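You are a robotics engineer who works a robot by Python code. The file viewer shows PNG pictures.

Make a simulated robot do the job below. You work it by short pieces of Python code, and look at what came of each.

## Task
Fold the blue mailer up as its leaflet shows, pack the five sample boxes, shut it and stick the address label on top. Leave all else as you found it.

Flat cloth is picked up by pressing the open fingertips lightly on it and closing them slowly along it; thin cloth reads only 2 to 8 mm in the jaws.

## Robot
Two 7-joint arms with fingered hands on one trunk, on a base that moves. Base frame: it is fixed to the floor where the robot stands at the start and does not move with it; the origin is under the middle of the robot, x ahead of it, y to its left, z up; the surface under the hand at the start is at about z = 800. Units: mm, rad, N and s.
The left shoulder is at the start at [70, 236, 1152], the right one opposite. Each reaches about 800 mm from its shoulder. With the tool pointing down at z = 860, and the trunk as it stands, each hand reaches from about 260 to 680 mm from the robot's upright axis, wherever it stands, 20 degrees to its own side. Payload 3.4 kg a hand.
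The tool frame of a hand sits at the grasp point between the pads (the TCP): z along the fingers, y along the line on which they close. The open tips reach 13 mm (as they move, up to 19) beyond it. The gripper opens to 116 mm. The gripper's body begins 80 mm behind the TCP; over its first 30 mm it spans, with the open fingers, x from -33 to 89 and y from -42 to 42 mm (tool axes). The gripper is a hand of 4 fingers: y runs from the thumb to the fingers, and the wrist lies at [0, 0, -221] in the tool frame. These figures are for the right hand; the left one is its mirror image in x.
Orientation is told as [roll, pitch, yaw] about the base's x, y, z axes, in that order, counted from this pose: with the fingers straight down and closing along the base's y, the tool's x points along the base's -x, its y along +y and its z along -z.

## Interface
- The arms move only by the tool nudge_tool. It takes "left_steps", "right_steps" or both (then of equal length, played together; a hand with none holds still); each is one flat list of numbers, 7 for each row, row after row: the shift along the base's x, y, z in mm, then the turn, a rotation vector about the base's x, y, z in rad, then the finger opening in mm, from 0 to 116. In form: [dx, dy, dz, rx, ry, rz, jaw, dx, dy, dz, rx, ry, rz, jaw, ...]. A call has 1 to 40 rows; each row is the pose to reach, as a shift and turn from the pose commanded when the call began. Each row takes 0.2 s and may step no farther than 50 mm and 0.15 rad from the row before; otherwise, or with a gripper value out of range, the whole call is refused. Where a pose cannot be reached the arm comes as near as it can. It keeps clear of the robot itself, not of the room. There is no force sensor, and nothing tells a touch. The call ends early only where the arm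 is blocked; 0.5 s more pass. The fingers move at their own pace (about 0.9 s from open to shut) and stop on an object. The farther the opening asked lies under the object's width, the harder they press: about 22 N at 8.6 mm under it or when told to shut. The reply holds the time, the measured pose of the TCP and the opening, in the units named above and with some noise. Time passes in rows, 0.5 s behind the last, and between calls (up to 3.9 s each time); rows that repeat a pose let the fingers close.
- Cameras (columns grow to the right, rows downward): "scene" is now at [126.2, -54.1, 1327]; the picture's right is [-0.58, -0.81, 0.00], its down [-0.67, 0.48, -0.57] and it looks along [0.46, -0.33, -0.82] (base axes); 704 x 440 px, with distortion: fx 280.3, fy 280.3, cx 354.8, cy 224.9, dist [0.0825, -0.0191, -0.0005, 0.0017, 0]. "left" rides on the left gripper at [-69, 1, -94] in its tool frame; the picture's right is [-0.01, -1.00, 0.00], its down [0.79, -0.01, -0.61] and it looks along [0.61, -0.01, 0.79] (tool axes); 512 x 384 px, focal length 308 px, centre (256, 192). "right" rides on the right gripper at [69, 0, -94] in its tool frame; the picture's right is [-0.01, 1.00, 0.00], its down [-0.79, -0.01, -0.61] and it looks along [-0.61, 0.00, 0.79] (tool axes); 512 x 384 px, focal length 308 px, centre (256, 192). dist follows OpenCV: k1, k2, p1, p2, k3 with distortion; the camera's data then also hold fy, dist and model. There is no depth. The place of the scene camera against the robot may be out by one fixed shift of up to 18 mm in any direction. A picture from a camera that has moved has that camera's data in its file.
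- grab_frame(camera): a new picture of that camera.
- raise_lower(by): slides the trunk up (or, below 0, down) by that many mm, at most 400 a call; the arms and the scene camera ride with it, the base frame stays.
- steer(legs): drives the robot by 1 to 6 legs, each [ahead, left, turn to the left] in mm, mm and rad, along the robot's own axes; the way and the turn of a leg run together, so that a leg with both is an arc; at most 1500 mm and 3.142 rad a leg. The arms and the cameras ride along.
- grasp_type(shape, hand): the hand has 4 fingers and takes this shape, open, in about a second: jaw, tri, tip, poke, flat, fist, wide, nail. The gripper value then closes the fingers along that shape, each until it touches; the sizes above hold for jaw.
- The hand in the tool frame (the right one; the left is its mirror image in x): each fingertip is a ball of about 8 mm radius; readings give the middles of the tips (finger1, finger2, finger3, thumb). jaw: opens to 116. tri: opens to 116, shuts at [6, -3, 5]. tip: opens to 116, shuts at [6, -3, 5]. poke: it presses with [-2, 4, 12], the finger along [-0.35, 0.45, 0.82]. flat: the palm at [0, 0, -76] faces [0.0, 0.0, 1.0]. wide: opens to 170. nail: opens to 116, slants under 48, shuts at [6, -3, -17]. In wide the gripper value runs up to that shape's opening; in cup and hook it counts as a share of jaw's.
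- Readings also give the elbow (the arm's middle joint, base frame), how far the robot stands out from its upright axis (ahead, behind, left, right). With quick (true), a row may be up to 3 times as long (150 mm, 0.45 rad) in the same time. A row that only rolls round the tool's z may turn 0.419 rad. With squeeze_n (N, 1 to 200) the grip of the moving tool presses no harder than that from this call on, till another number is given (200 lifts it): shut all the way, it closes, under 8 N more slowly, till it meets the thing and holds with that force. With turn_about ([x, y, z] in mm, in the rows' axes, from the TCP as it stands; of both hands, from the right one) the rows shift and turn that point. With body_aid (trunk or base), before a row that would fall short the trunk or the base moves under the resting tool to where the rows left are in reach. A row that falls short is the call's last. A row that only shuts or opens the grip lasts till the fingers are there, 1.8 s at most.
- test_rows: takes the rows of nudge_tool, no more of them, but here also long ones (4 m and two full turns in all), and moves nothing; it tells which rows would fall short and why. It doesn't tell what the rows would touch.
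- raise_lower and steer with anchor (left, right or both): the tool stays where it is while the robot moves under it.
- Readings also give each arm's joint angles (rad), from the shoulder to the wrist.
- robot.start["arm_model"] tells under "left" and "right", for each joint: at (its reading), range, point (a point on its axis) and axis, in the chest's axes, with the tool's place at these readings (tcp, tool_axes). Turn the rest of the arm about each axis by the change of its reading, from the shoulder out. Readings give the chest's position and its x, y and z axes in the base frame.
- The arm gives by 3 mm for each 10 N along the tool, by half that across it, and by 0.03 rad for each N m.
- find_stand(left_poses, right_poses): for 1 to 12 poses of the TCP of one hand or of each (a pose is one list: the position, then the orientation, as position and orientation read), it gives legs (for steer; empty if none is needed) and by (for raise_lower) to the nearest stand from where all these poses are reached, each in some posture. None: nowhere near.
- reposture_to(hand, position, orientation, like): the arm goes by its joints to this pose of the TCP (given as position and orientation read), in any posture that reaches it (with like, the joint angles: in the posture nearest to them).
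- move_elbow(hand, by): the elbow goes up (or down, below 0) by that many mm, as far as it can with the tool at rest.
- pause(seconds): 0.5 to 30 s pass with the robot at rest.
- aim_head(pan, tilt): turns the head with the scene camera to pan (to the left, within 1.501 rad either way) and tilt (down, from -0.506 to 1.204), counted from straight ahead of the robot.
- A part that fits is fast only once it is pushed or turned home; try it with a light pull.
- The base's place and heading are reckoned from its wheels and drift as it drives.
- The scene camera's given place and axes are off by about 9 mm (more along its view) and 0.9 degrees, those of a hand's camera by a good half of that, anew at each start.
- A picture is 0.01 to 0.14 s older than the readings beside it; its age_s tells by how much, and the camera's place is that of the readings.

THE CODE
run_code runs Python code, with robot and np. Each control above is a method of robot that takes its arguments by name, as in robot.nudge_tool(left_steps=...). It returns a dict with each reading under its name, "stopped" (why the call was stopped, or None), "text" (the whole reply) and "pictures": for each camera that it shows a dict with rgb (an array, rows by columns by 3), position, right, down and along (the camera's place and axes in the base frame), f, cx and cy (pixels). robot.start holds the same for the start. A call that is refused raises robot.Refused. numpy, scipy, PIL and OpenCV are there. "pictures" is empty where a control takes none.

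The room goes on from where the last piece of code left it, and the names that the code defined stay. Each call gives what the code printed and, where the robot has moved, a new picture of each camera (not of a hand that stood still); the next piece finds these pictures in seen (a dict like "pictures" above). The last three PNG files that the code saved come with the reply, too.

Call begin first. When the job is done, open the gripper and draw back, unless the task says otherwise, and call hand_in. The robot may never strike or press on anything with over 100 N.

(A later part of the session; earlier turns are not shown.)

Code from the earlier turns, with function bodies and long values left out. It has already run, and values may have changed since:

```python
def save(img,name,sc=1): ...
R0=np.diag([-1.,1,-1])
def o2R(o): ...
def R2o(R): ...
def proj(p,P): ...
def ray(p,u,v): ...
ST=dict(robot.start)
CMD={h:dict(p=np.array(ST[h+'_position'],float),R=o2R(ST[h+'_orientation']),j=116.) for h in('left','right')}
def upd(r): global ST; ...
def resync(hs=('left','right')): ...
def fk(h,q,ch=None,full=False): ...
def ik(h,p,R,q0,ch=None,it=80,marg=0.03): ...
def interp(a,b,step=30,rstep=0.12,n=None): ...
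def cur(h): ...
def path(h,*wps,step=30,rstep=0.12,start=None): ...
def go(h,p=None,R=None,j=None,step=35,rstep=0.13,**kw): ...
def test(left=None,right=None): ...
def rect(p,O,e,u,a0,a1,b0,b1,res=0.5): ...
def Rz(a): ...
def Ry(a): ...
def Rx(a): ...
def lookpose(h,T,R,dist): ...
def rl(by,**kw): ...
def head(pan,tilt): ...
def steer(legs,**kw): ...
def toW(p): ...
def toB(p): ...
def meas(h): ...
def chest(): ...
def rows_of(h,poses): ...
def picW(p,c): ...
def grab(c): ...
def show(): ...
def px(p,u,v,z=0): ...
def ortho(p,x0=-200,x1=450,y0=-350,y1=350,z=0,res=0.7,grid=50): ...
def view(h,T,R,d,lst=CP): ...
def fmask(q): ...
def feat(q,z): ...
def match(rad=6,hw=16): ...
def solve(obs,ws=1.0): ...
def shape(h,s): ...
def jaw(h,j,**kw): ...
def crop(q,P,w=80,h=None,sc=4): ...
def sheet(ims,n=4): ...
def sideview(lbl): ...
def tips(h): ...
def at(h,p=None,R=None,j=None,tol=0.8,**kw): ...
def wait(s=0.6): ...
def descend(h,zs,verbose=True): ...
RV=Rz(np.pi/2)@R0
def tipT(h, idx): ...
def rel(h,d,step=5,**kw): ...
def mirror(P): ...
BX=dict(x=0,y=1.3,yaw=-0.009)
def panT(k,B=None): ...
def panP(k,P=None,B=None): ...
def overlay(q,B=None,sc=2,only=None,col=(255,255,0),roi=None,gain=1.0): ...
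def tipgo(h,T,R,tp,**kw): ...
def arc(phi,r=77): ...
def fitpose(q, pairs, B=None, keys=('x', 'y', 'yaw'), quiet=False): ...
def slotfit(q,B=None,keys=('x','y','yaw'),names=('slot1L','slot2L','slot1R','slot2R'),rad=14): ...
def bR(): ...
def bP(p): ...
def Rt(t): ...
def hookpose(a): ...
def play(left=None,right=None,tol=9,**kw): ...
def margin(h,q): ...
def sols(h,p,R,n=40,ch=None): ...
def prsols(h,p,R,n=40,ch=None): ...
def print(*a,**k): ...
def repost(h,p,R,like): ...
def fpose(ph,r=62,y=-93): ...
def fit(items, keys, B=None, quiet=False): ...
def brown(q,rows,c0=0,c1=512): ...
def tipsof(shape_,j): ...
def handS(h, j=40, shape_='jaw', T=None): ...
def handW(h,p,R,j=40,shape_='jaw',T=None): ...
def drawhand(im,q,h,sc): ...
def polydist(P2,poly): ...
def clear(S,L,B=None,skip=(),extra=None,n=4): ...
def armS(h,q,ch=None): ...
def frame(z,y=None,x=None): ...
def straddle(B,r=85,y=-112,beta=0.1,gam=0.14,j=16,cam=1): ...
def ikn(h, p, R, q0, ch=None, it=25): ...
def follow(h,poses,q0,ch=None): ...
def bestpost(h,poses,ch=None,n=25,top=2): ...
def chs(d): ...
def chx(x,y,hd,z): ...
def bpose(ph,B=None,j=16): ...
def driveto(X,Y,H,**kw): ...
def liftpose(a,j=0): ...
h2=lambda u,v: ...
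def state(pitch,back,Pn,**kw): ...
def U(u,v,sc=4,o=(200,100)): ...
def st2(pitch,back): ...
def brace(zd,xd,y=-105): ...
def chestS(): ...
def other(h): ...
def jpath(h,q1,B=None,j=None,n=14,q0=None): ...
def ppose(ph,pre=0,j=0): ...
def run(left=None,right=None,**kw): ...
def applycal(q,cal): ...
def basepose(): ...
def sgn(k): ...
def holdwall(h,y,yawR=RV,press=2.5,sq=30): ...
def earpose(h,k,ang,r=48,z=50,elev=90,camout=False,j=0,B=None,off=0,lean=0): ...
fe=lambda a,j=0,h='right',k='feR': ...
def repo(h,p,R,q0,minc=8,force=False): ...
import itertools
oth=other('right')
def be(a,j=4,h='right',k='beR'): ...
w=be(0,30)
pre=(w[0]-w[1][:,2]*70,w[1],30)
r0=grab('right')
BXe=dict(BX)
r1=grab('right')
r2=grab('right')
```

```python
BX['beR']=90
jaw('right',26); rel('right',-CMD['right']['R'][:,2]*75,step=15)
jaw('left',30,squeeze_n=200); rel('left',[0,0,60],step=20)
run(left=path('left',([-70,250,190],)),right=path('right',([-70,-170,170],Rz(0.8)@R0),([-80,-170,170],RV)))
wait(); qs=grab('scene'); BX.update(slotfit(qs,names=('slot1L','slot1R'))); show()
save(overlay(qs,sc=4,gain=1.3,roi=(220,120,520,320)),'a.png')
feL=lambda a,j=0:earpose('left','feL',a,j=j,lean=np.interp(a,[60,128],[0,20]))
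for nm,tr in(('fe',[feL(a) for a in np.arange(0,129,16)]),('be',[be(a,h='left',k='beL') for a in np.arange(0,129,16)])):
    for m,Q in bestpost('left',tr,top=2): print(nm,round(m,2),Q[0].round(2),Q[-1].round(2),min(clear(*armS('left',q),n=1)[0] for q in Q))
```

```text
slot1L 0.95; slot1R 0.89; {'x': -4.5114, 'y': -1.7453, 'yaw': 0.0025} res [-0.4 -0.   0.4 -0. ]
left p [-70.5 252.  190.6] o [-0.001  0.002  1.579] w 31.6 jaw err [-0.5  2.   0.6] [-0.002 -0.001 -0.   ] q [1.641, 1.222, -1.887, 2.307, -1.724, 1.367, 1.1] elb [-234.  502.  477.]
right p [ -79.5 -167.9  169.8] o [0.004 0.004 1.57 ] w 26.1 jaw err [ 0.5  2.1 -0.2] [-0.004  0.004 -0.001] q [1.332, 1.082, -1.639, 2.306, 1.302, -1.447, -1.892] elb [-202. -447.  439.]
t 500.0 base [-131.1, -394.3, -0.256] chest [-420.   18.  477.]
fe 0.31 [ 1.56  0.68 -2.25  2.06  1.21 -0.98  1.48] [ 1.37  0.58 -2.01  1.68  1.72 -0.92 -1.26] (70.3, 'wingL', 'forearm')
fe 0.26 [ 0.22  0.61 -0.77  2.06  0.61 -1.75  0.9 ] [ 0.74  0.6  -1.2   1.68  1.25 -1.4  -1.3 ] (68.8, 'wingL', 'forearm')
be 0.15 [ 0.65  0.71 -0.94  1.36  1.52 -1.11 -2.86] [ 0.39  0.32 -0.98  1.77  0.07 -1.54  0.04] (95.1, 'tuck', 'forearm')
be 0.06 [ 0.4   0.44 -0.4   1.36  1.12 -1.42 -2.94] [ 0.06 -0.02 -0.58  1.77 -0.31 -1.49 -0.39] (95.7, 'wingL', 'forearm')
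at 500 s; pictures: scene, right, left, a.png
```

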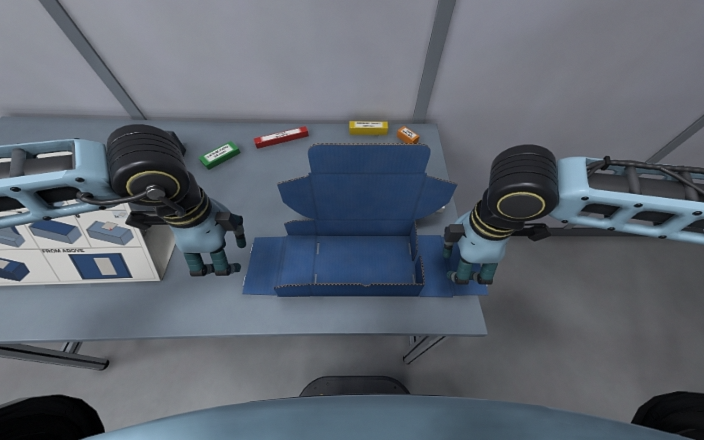

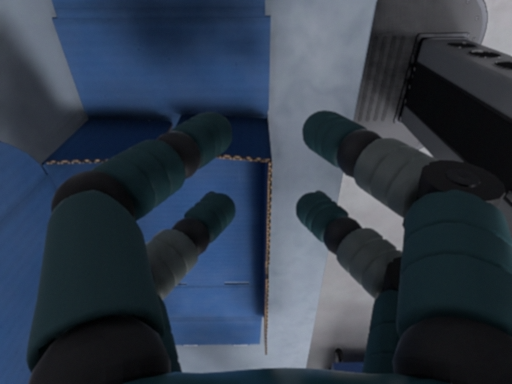

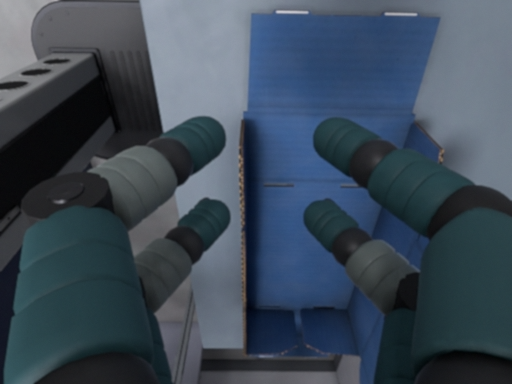

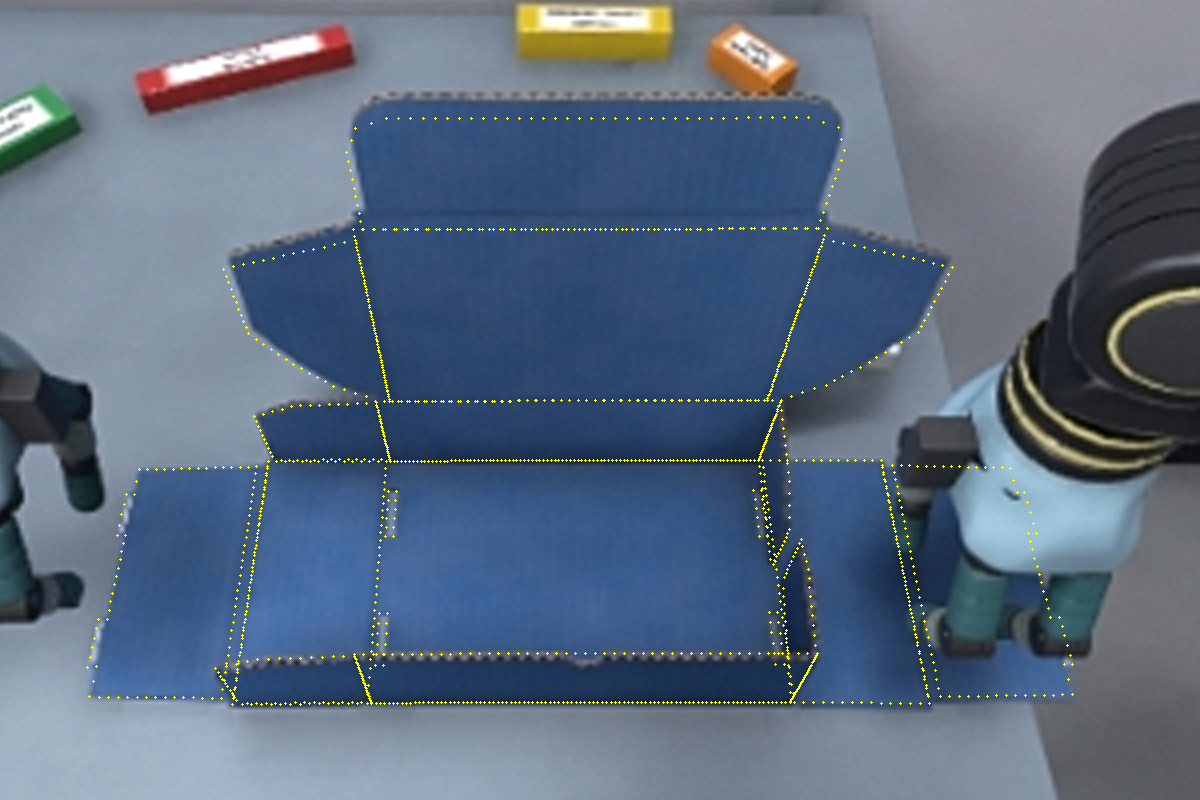

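```python
BX.update(back=90.5,lid=-1,front=89.5)
Rm=Rz(-np.pi/2)@R0
for P in([-70,250,190],[-70,300,300],[-100,420,330],[-20,330,330]):
    qa,e=ikn('left',np.array(P,float),CMD['left']['R'],ST['left_joint angles'])
    qb,e2=ikn('left',np.array(P,float),Rm,[1.4,1.1,-1.7,2.2,1.4,-1.4,1.1])
    print(P,qa.round(2),qb.round(2),round(e,3),round(e2,3),jpath('left',qb,q0=qa)[:2])
```

```text
[-70, 250, 190] [ 1.64  1.2  -1.88  2.29 -1.72  1.37  1.11] [ 1.45  1.21 -1.68  2.29  1.39 -1.43  1.09] 0.0 0.0 [((6.7, 'tuck', 'tip3'), np.float64(0.62), array([ 86., 104., 351.])), ((12.2, 'tuck', 'tip3'), np.float64(0.69), array([ 97., 141., 315.]))]
[-70, 300, 300] [ 1.89  1.39 -1.74  2.29 -1.43  1.64  0.91] [ 1.68  1.39 -1.52  2.29  1.69 -1.68  0.91] 0.0 0.0 [((135.5, 'tuck', 'dist2'), np.float64(0.15), array([-77., 158., 352.])), ((137.4, 'tuck', 'dist3'), np.float64(0.23), array([-65., 111., 406.]))]
[-100, 420, 330] [ 1.92  1.74 -1.63  2.21 -1.45  1.84  0.49] [ 1.7   1.74 -1.42  2.21  1.72 -1.8   0.48] 0.0 0.0 [((126.3, 'leaflet', 'tip2'), np.float64(0.85), array([ 45., 455., 388.])), ((132.0, 'leaflet', 'tip1'), np.float64(0.92), array([-22., 439., 345.]))]
[-20, 330, 330] [ 1.92  1.3  -1.71  2.05 -1.4   1.7   0.75] [ 1.73  1.3  -1.5   2.05  1.71 -1.75  0.75] 0.0 0.0 [((116.8, 'tuck', 'tip2'), np.float64(0.15), array([ -3., 185., 384.])), ((124.9, 'tuck', 'tip3'), np.float64(0.23), array([ 14., 141., 442.]))]
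at 500 s; pictures: none, as the robot has not moved
```

```python
run(left=path('left',([-70,300,300],)))
repo('left',[-70,300,300],Rm,[1.5,1.3,-1.5,2.29,1.6,-1.68,0.91])
w=feL(0,30)
run(left=path('left',(w[0]+[0,30,120],w[1],30))); show()
holdwall('right',-55)
BXe=dict(BX); BX.update(y=BX['y']-1)
run(left=path('left',(w[0]+[0,0,40],))); at('left',w[0],step=20)
jaw('left',0,squeeze_n=12)
run(left=[feL(a) for a in np.linspace(0,130,25)]); wait(); show()
run(left=[feL(a) for a in np.arange(124,85,-6)]); jaw('left',30,squeeze_n=200); wait()
l2=grab('left'); BX.update(BXe)
save(overlay(l2,dict(BX,feL=87),sc=2,gain=1.4,only=['feL','front','base']),'a.png')
```

```text
[ 1.58  1.39 -1.45  2.3   1.66 -1.67  0.91] 0.0 [((137.0, 'tuck', 'dist2'), np.float64(0.15), array([-77., 161., 352.])), ((138.3, 'tuck', 'dist3'), np.float64(0.23), array([-65., 114., 406.]))]
left p [-87.  199.  177.4] o [ 0.004  0.003 -1.568] w 31.6 jaw err [ 0.5 -0.   0.9] [0.003 0.005 0.   ] q [1.206, 1.052, -1.534, 2.323, 1.241, -1.492, 1.279] elb [-204.  479.  436.]
right p [ -79.7 -168.1  169.8] o [0.004 0.004 1.57 ] w 26.1 jaw err [ 0.3  1.9 -0.2] [-0.004  0.004 -0.001] q [1.309, 1.073, -1.658, 2.29, 1.267, -1.422, -1.89] elb [-201. -444.  446.]
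t 508.0 base [-131.1, -394.3, -0.256] chest [-420.   18.  490.]
left p [-50.7  92.4  57.3] o [0.34  0.005 2.438] w 0.0 jaw err [-1.3  1.8  0.8] [ 0.004 -0.001 -0.008] q [1.208, 0.621, -1.827, 1.693, 1.539, -1.021, -1.255] elb [-136.  393.  397.]
right p [-87.1 -58.1  59.9] o [0.007 0.005 1.57 ] w 0.1 jaw err [-0.3 -1.2  1.9] [-0.005  0.007 -0.003] q [1.093, 0.585, -1.77, 1.951, 1.014, -1.321, -1.656] elb [-138. -343.  374.]
t 525.0 base [-131.1, -394.3, -0.256] chest [-420.   20.  491.]
at 529 s; pictures: scene, right, left, a.png
```

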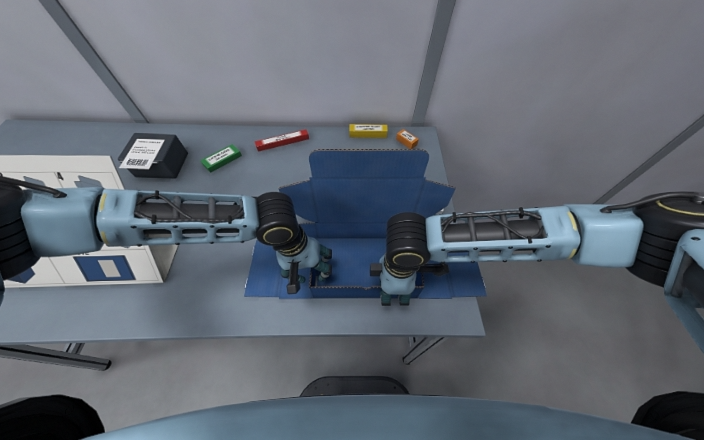

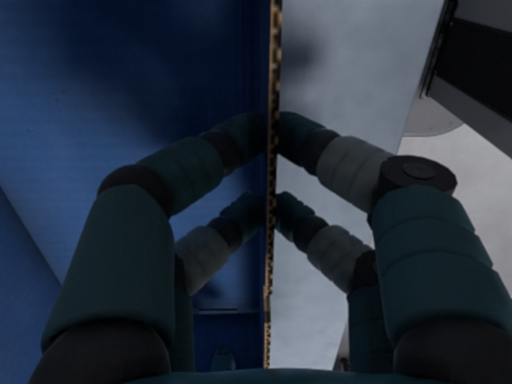

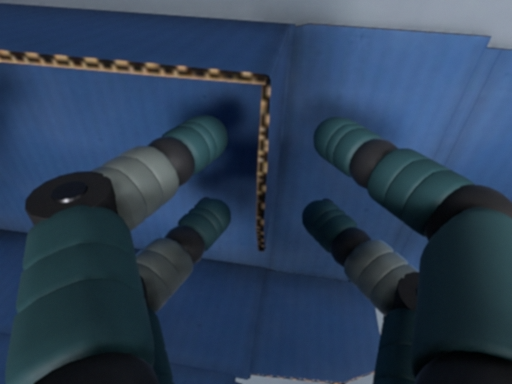

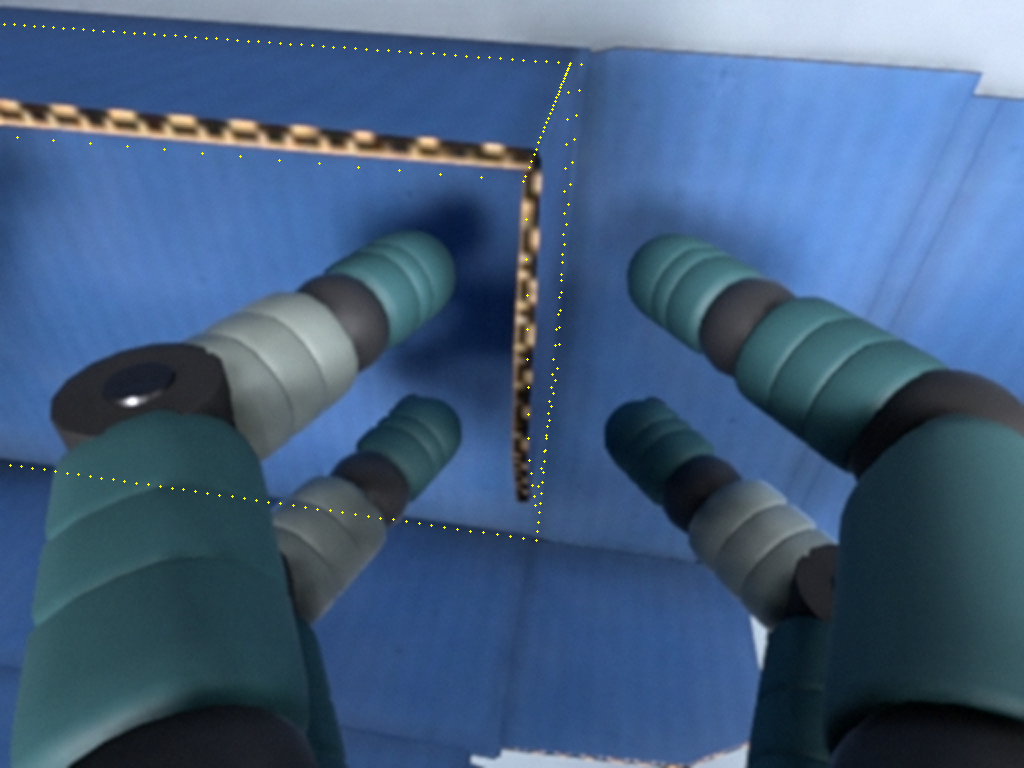

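```python
BX['feL']=87
def chk(h,poses,B=None,skip=(),every=2,q0=None):
    m,Q=follow(h,poses,ST[h+'_joint angles'] if q0 is None else q0); oth=other(h); out=[]
    for i in list(range(0,len(poses),every))+[len(poses)-1]:
        S,L=handW(h,*poses[i]); A,LA=armS(h,Q[i]); k=LA!='upper'
        out.append((clear(np.r_[S,A[k]],np.r_[L,LA[k]],B,skip=skip,extra=oth,n=1)[0],i))
    return round(m,2),sorted(out)[:2]
beL=lambda a,j=4:be(a,j,'left','beL')
rel('left',[0,0,75],step=20)
w=beL(0,30); pre=(w[0]-w[1][:,2]*70,w[1],30)
pa=path('left',([-40,200,150],Rz(-0.6)@CMD['left']['R']),([0,235,140],w[1]),pre); print(chk('left',pa))
run(left=pa); at('left',pre[0]); wait()
l0=grab('left'); save(overlay(l0,sc=2,gain=1.4,only=['beL','back','wingL','base']),'a.png'); show()
print(test(left=path('left',w)+[beL(a) for a in np.linspace(0,130,26)])[:300])
```

```text
(np.float64(0.08), [((17.6, 'wingL', 'tip2'), 16), ((24.5, 'wingL', 'tip2'), 17)])
left p [ 75.8 212.2 113.6] o [-0.012  0.608  1.564] w 29.9 jaw err [-0.2 -0.3 -1.3] [ 0.003 -0.001 -0.002] q [1.216, 0.92, -1.674, 1.419, 2.059, -0.922, -2.946] elb [-180.  456.  424.]
right p [-86.7 -57.1  59.2] o [0.007 0.005 1.57 ] w 0.1 jaw err [ 0.2 -0.1  1.2] [-0.005  0.007 -0.003] q [1.093, 0.583, -1.77, 1.95, 1.014, -1.323, -1.655] elb [-140. -342.  371.]
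t 536.1 base [-131.1, -394.3, -0.256] chest [-420.   19.  490.]
every row is in reach
left fingertips at the last pose, as now bent (base frame): [[328.0, -475.0, 849.0], [359.0, -460.0, 864.0], [343.0, -417.0, 857.0], [312.0, -432.0, 842.0]]
at 536 s; pictures: scene, left, a.png
```

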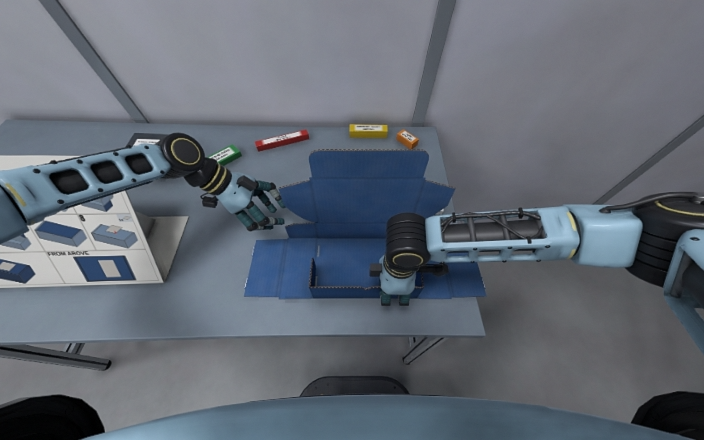

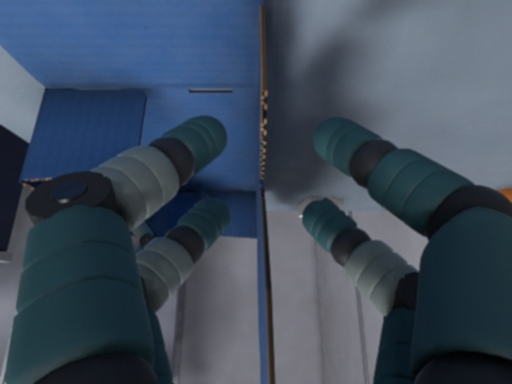

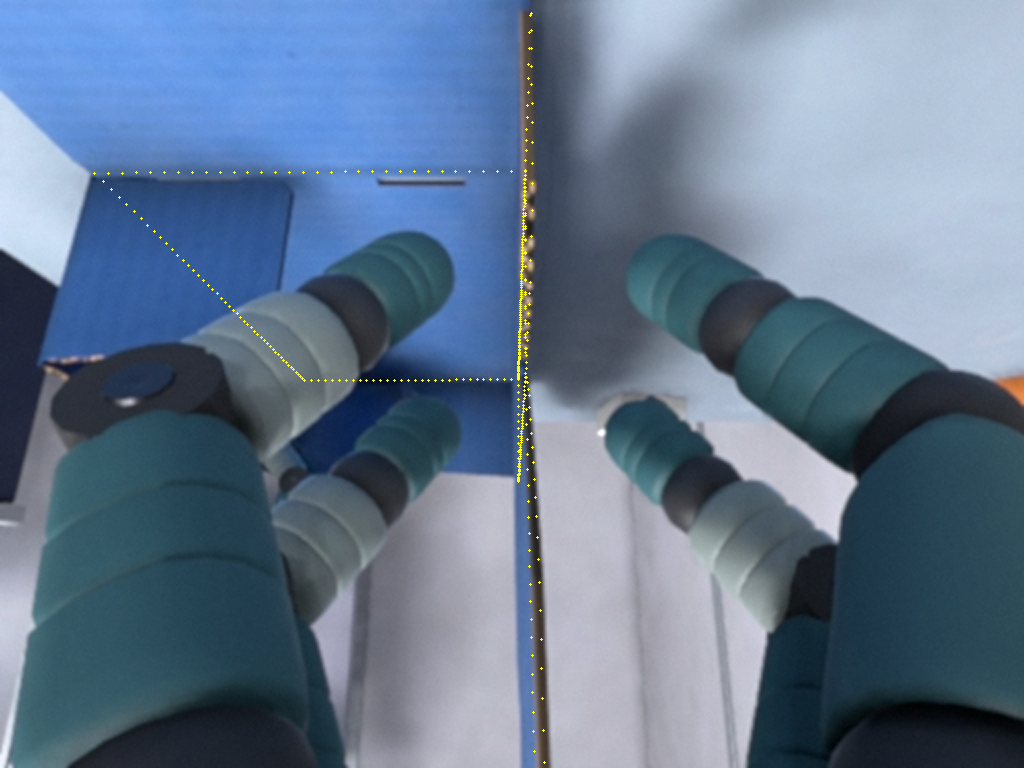

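```python
BXe=dict(BX); BX.update(x=BX['x']-1.0,y=BX['y']-1)
go('left',*beL(0,30),step=15); jaw('left',4)
run(left=[beL(a) for a in np.linspace(0,130,27)]); wait(); show()
run(left=[beL(a,j=4+max(0,(110-a))*0.7) for a in np.arange(125,85,-6)]); wait()
l2=grab('left'); BX.update(BXe); BX['beL']=88
jaw('left',26); rel('left',-CMD['left']['R'][:,2]*75,step=15)
jaw('right',30,squeeze_n=200); rel('right',[0,0,60],step=20)
run(left=path('left',([-60,230,190],Rz(np.pi/2+0.7)@R0)),right=path('right',([-60,-220,190],))); wait()
qs=grab('scene'); ql=grab('left'); qr=grab('right'); BX.update(slotfit(qs,names=('slot1L','slot1R')))
save(overlay(qs,sc=4,gain=1.3,roi=(220,120,520,320)),'a.png')
```

```text
left p [36.2 89.3 57.5] o [ 0.176  0.388 -2.441] w 4.6 jaw err [-0.1  0.9 -0.2] [ 0.002  0.005 -0.001] q [1.089, 0.421, -1.77, 1.707, 0.62, -1.332, 0.621] elb [-128.  342.  366.]
right p [-86.4 -57.1  59.2] o [0.005 0.004 1.566] w 0.1 jaw err [ 0.4 -0.2  1.2] [-0.004  0.005 -0.007] q [1.108, 0.579, -1.787, 1.948, 1.021, -1.309, -1.644] elb [-136. -340.  376.]
t 545.6 base [-131.1, -394.3, -0.256] chest [-420.   18.  490.]
slot1L 0.74; slot1R 0.87; {'x': -4.6495, 'y': -1.9865, 'yaw': -0.0036} res [-0.4 -0.   0.4 -0. ]
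at 555 s; pictures: scene, right, left, a.png
```

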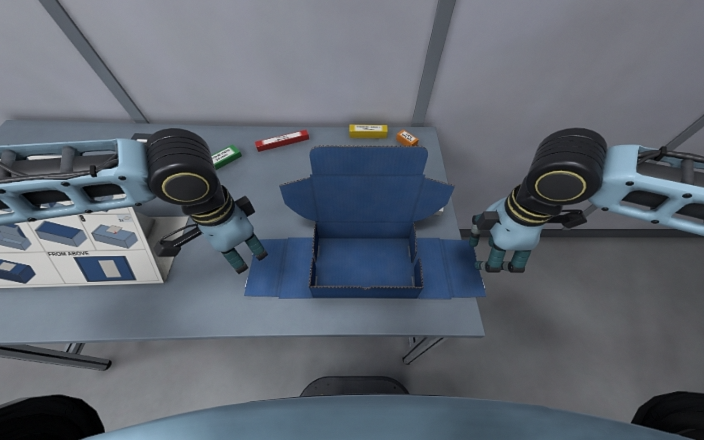

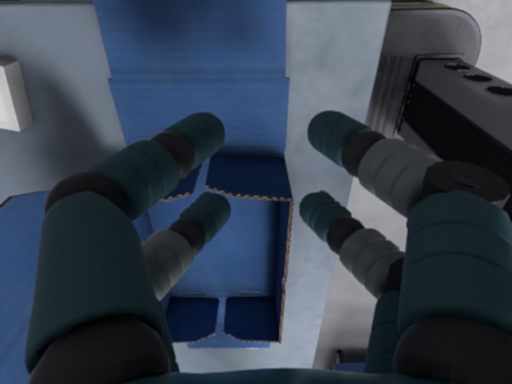

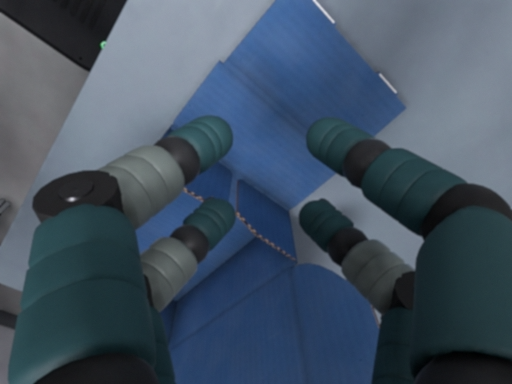

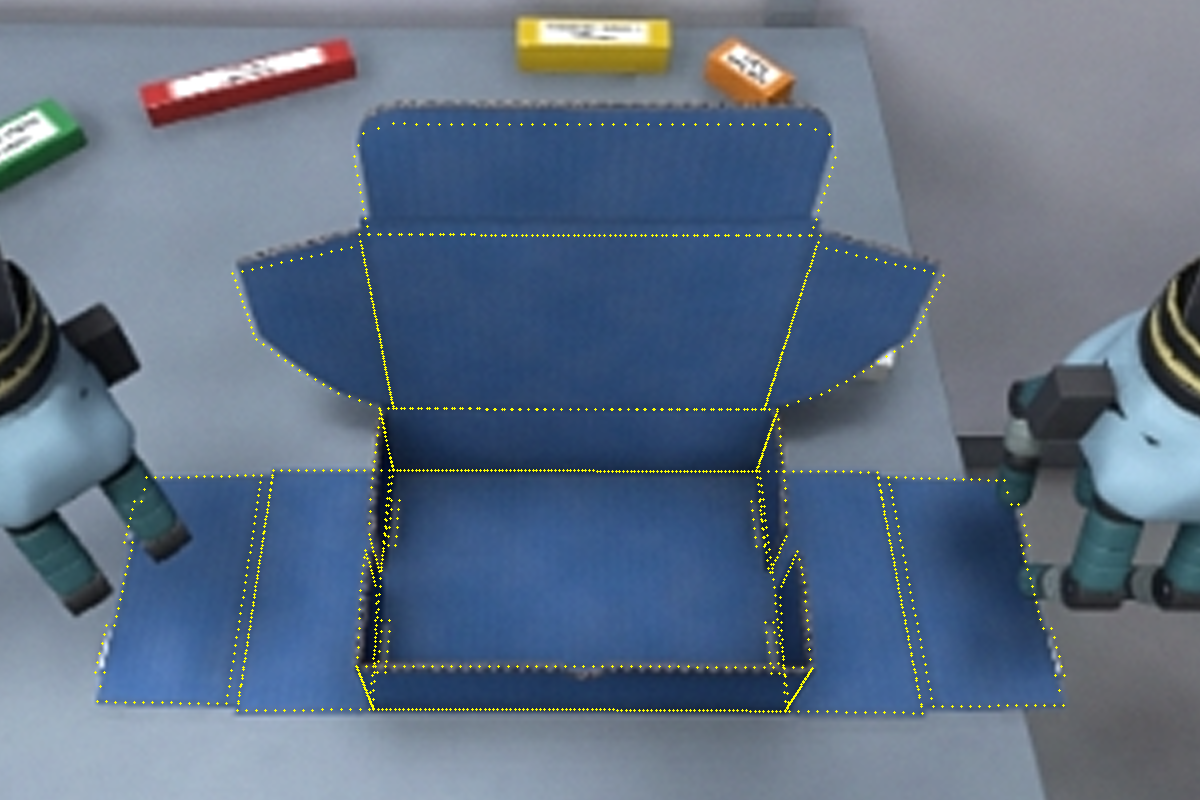

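```python
BX.update(back=89.5,lid=-2.5,front=89,feR=86,beR=88)
def Bs(S,sig,psi,B=None): return dict(B or BX,**{'side'+S:sig,'strip'+S:psi/2,'inner'+S:psi/2})
def sideR_(h,tau):
    s=1 if h=='left' else -1
    zt=np.array([0,-s*np.sin(tau),-np.cos(tau)])
    return bR()@frame(zt,x=[-1,0,0] if h=='right' else [1,0,0])   # camera toward the robot
def scoop(h,sig,psi,tau,r=61,x=0):
    S='L' if h=='left' else 'R'; s=sgn(S); R=sideR_(h,tau)
    T=panP('inner'+S,[(x,s*(211+r),-9.7)],Bs(S,sig,psi))[0]
    ys=np.sign(R[:,1]@(bR()@np.array([0,s,0])))
    return (T-R@np.array([0,ys*28.3,-12.8]),R,48)
def AB(h):
    out=[]
    for sig in np.arange(0,91,4.5):
        psi=0.9*min(sig,16+0.2*sig); th=sig+psi
        out.append((sig,psi,np.interp(th,[0,120,195],[0.8,0.25,0.15]),np.interp(th,[0,30],[64,58])))
    for psi in np.arange(36,106,5):
        out.append((90,psi,np.interp(90+psi,[0,120,195],[0.8,0.25,0.15]),58))
    return out
for sig,psi,tau,r in AB('right')[::4]+AB('right')[-1:]:
    w=scoop('right',sig,psi,tau,r); print(sig,round(psi),w[0].round(),clear(*handW('right',w[0],w[1],48,'nail'),Bs('R',sig,psi),n=3))
tr=[scoop('right',*a) for a in AB('right')]
print(follow('right',path('right',tr[0])+tr,ST['right_joint angles'])[0])
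```

```text
0.0 0 [  -6. -248.    3.] [(-1.0, 'innerR', 'tip2'), (7.4, 'table', 'tip3'), (30.2, 'stripR', 'tip0')]
18.0 16 [  -5. -232.   60.] [(-0.0, 'innerR', 'tip2'), (45.8, 'table', 'tip2'), (49.4, 'stripR', 'tip2')]
36.0 21 [  -5. -205.  100.] [(-0.0, 'innerR', 'tip2'), (49.5, 'stripR', 'tip2'), (56.5, 'sideR', 'tip2')]
54.0 24 [  -5. -167.  127.] [(0.1, 'innerR', 'tip3'), (49.4, 'wingR', 'box'), (49.6, 'stripR', 'tip3')]
72.0 27 [  -5. -121.  139.] [(0.1, 'innerR', 'tip2'), (45.2, 'wingR', 'box'), (49.7, 'stripR', 'tip2')]
90.0 31 [ -5. -74. 136.] [(0.2, 'innerR', 'tip2'), (36.2, 'tuck', 'box'), (37.3, 'lid', 'box')]
90 51 [ -5. -55. 124.] [(0.3, 'innerR', 'tip2'), (35.6, 'lid', 'box'), (35.6, 'tuck', 'box')]
90 71 [ -5. -41. 107.] [(0.5, 'innerR', 'tip2'), (34.8, 'lid', 'box'), (35.6, 'tuck', 'box')]
90 91 [ -5. -34.  86.] [(0.6, 'innerR', 'tip3'), (32.3, 'stripR', 'dist3'), (33.7, 'lid', 'box')]
90 101 [ -5. -33.  75.] [(0.6, 'innerR', 'tip3'), (24.3, 'stripR', 'prox3'), (30.9, 'sideR', 'prox2')]
0.3305358487391996
at 555 s; pictures: none, as the robot has not moved
```

```python
run(left=path('left',([-80,110,170],RV)))
holdwall('left',72)
shape('right','nail'); jaw('right',48)
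w=scoop('right',0,0,0.8,64); w0=(w[0]+[0,0,-2],w[1],48)
pa=path('right',(w0[0]+[0,-35,110],w0[1]),(w0[0]+[0,-35,0],)); run(right=pa); at('right',w0[0]+[0,-35,0])
r0=grab('right')
at('right',w0[0],step=6); print(tips('right')); show()
print(test(right=tr)[:200])
save(overlay(r0,sc=2,gain=1.4,only=['innerR','sideR','base']),'a.png',0.7)
```

```text
[[ -24.627 -239.119   31.042]
 [  13.775 -238.181   32.181]
 [  13.33  -277.763   -9.948]
 [ -24.469 -279.347  -10.462]]
left p [-87.1  69.5  59.4] o [0.002 0.002 1.568] w 0.2 jaw err [ 0.3 -0.9  1.4] [-0.002  0.002  0.001] q [1.33, 0.422, -2.016, 1.897, 1.155, -1.145, -1.536] elb [-103.  343.  416.]
right p [  -5.5 -248.3    1.3] o [0.801 0.002 0.001] w 47.4 nail err [ 0.1 -0.2  0.1] [0.001 0.002 0.005] q [0.787, 0.984, -1.546, 1.152, 2.452, -0.934, -2.047] elb [-229. -427.  365.]
t 574.5 base [-131.1, -394.3, -0.256] chest [-420.   17.  490.]
every row is in reach
right fingertips at the last pose, as now bent (base frame): [[250.0, -522.0, 893.0], [287.0, -531.0, 893.0], [272.0, -586.0, 883.0], [235.0, -576.0, 884.0]]
at 574 s; pictures: scene, right, left, a.png
```

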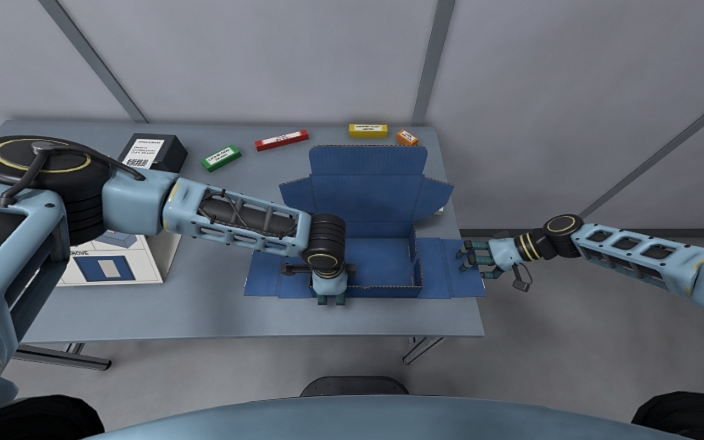

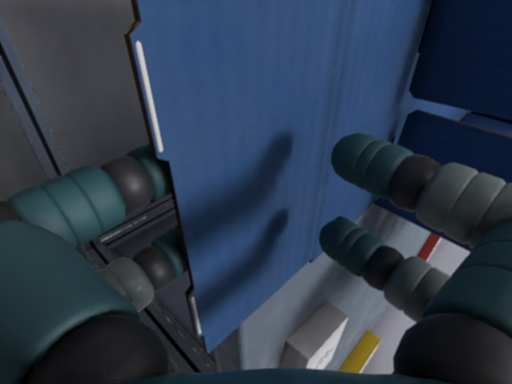

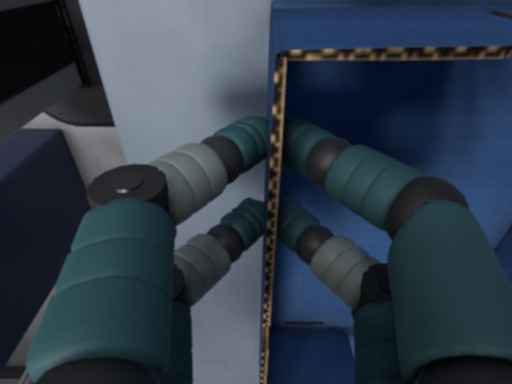

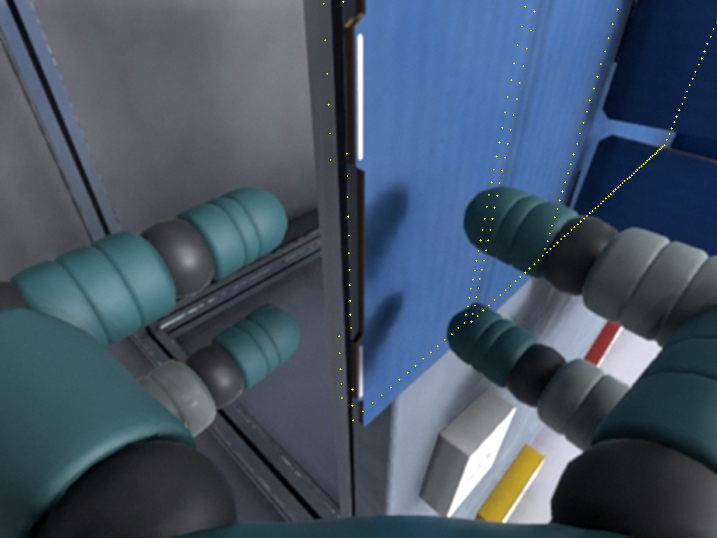

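```python
A_=AB('right')
run(right=tr[:15]); s1=grab('scene')
run(right=tr[15:21]); wait(); s2=grab('scene'); r2=grab('right'); l2=grab('left'); show()
only=['sideR','innerR','feR','beR','base']
save(np.hstack([overlay(s1,Bs('R',*A_[14][:2]),sc=5,gain=1.4,roi=(330,170,490,320),only=only),overlay(s2,Bs('R',*A_[20][:2]),sc=5,gain=1.4,roi=(330,170,490,320),only=only)]),'a.png')
save(overlay(r2,Bs('R',*A_[20][:2]),sc=2,gain=1.4,only=only),'b.png')
```

```text
left p [-86.3  71.3  58.7] o [0.001 0.001 1.572] w 0.2 jaw err [1.  1.  0.7] [-0.001  0.001  0.005] q [1.325, 0.419, -2.018, 1.89, 1.152, -1.145, -1.531] elb [-103.  342.  415.]
right p [ -3.7 -72.4 138.2] o [ 0.25   0.003 -0.005] w 48.0 nail err [1.2 1.5 2. ] [ 0.001  0.003 -0.001] q [1.384, 0.763, -1.794, 1.901, 1.424, -1.056, -0.412] elb [-137. -386.  450.]
t 580.3 base [-131.1, -394.3, -0.256] chest [-420.   18.  491.]
at 580 s; pictures: scene, right, a.png, b.png
```

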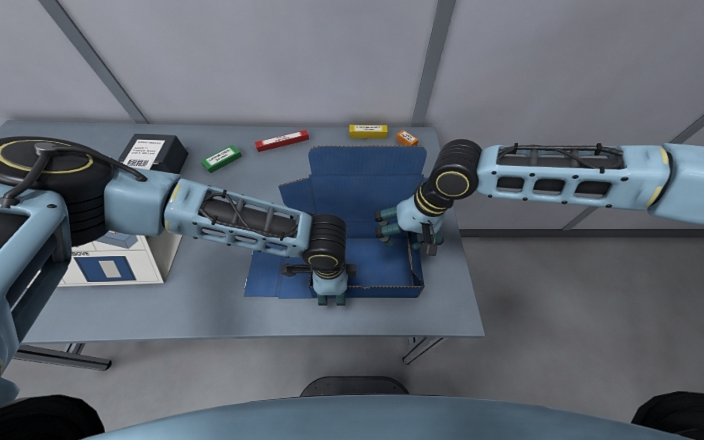

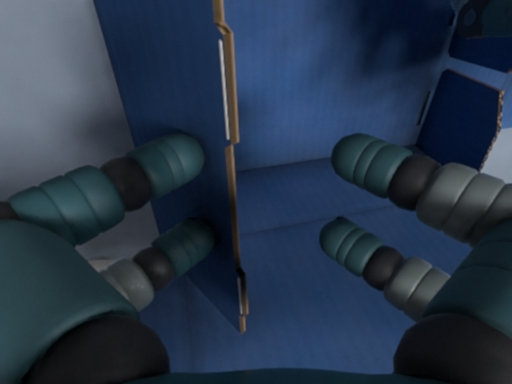

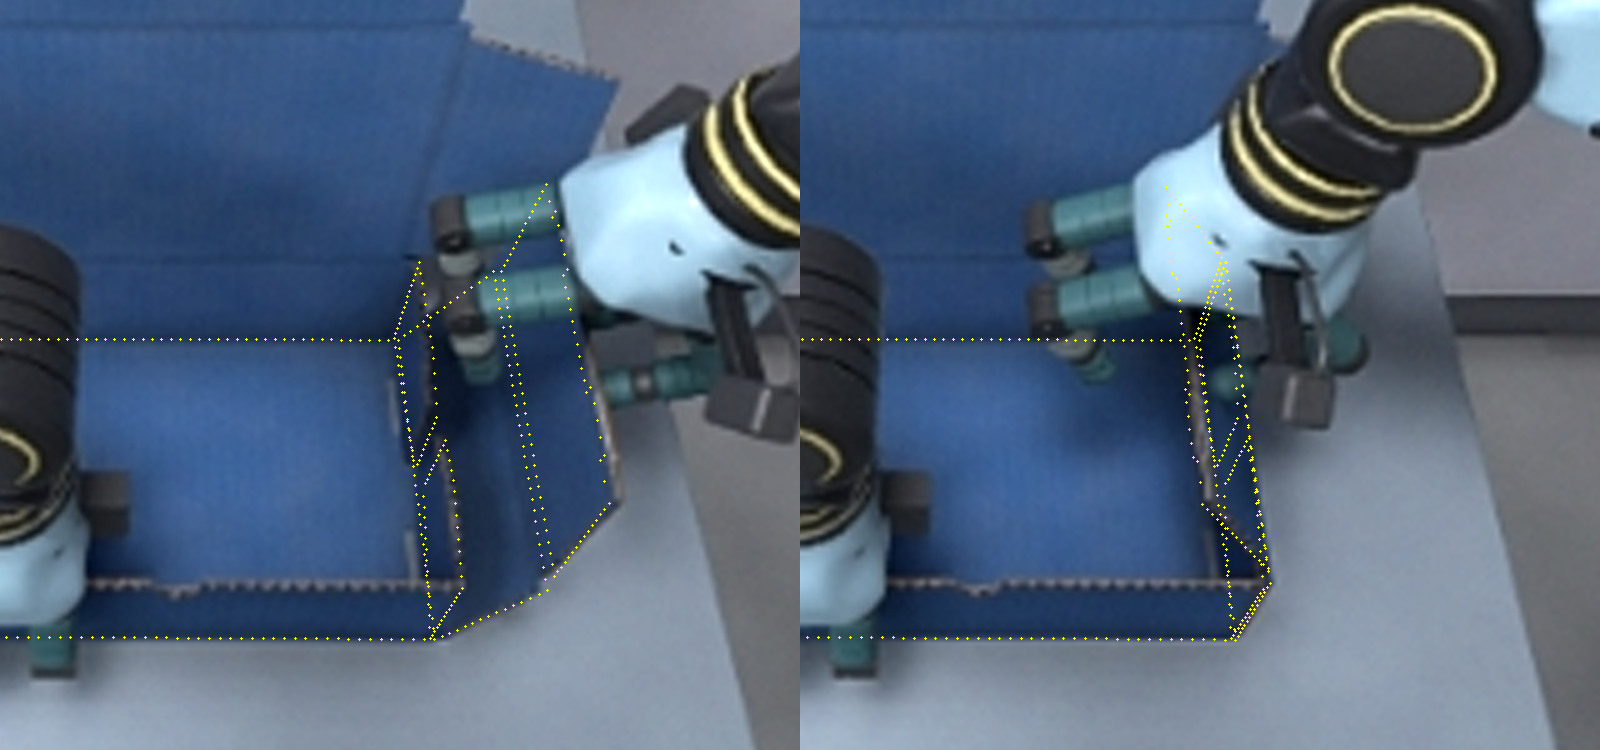

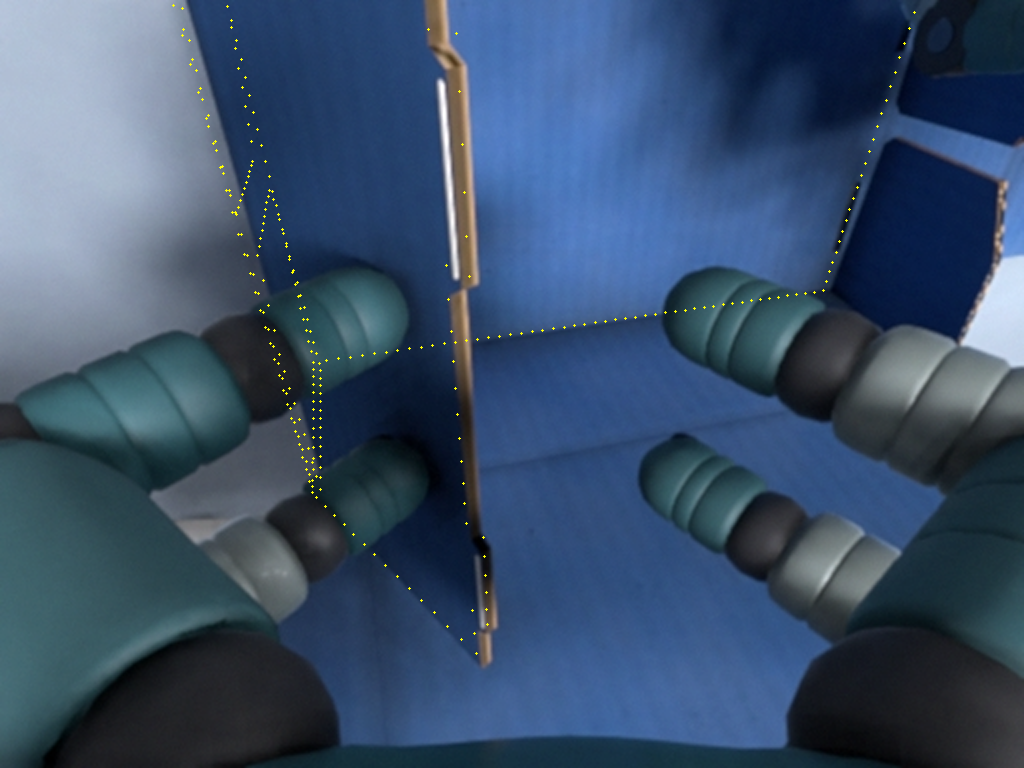

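```python
run(right=tr[21:]); wait(); s2=grab('scene'); r2=grab('right'); l2=grab('left'); show()
run(right=tr[21:][::-2]+tr[12:21][::-2]); wait(); s3=grab('scene'); r3=grab('right')
save(np.hstack([overlay(s2,Bs('R',*A_[-1][:2]),sc=5,gain=1.4,roi=(330,170,490,320),only=only),overlay(s3,Bs('R',55,50),sc=5,gain=1.4,roi=(330,170,490,320),only=only)]),'a.png')
save(np.hstack([overlay(r2,Bs('R',*A_[-1][:2]),sc=2,gain=1.4,only=only),overlay(r3,Bs('R',55,50),sc=2,gain=1.4,only=only)]),'b.png',0.75)
```

```text
left p [-86.3  71.3  58.7] o [0.001 0.003 1.57 ] w 0.2 jaw err [1.  1.  0.7] [-0.003  0.001  0.003] q [1.333, 0.421, -2.012, 1.901, 1.157, -1.152, -1.529] elb [-105.  343.  416.]
right p [ -2.7 -31.2  73.3] o [ 0.157  0.005 -0.004] w 47.3 nail err [ 2.   2.2 -1.3] [ 0.002  0.005 -0.   ] q [1.318, 0.508, -1.876, 1.703, 1.326, -1.037, -0.298] elb [-110. -325.  415.]
t 584.2 base [-131.1, -394.3, -0.256] chest [-421.   18.  489.]
at 588 s; pictures: scene, right, a.png, b.png
```

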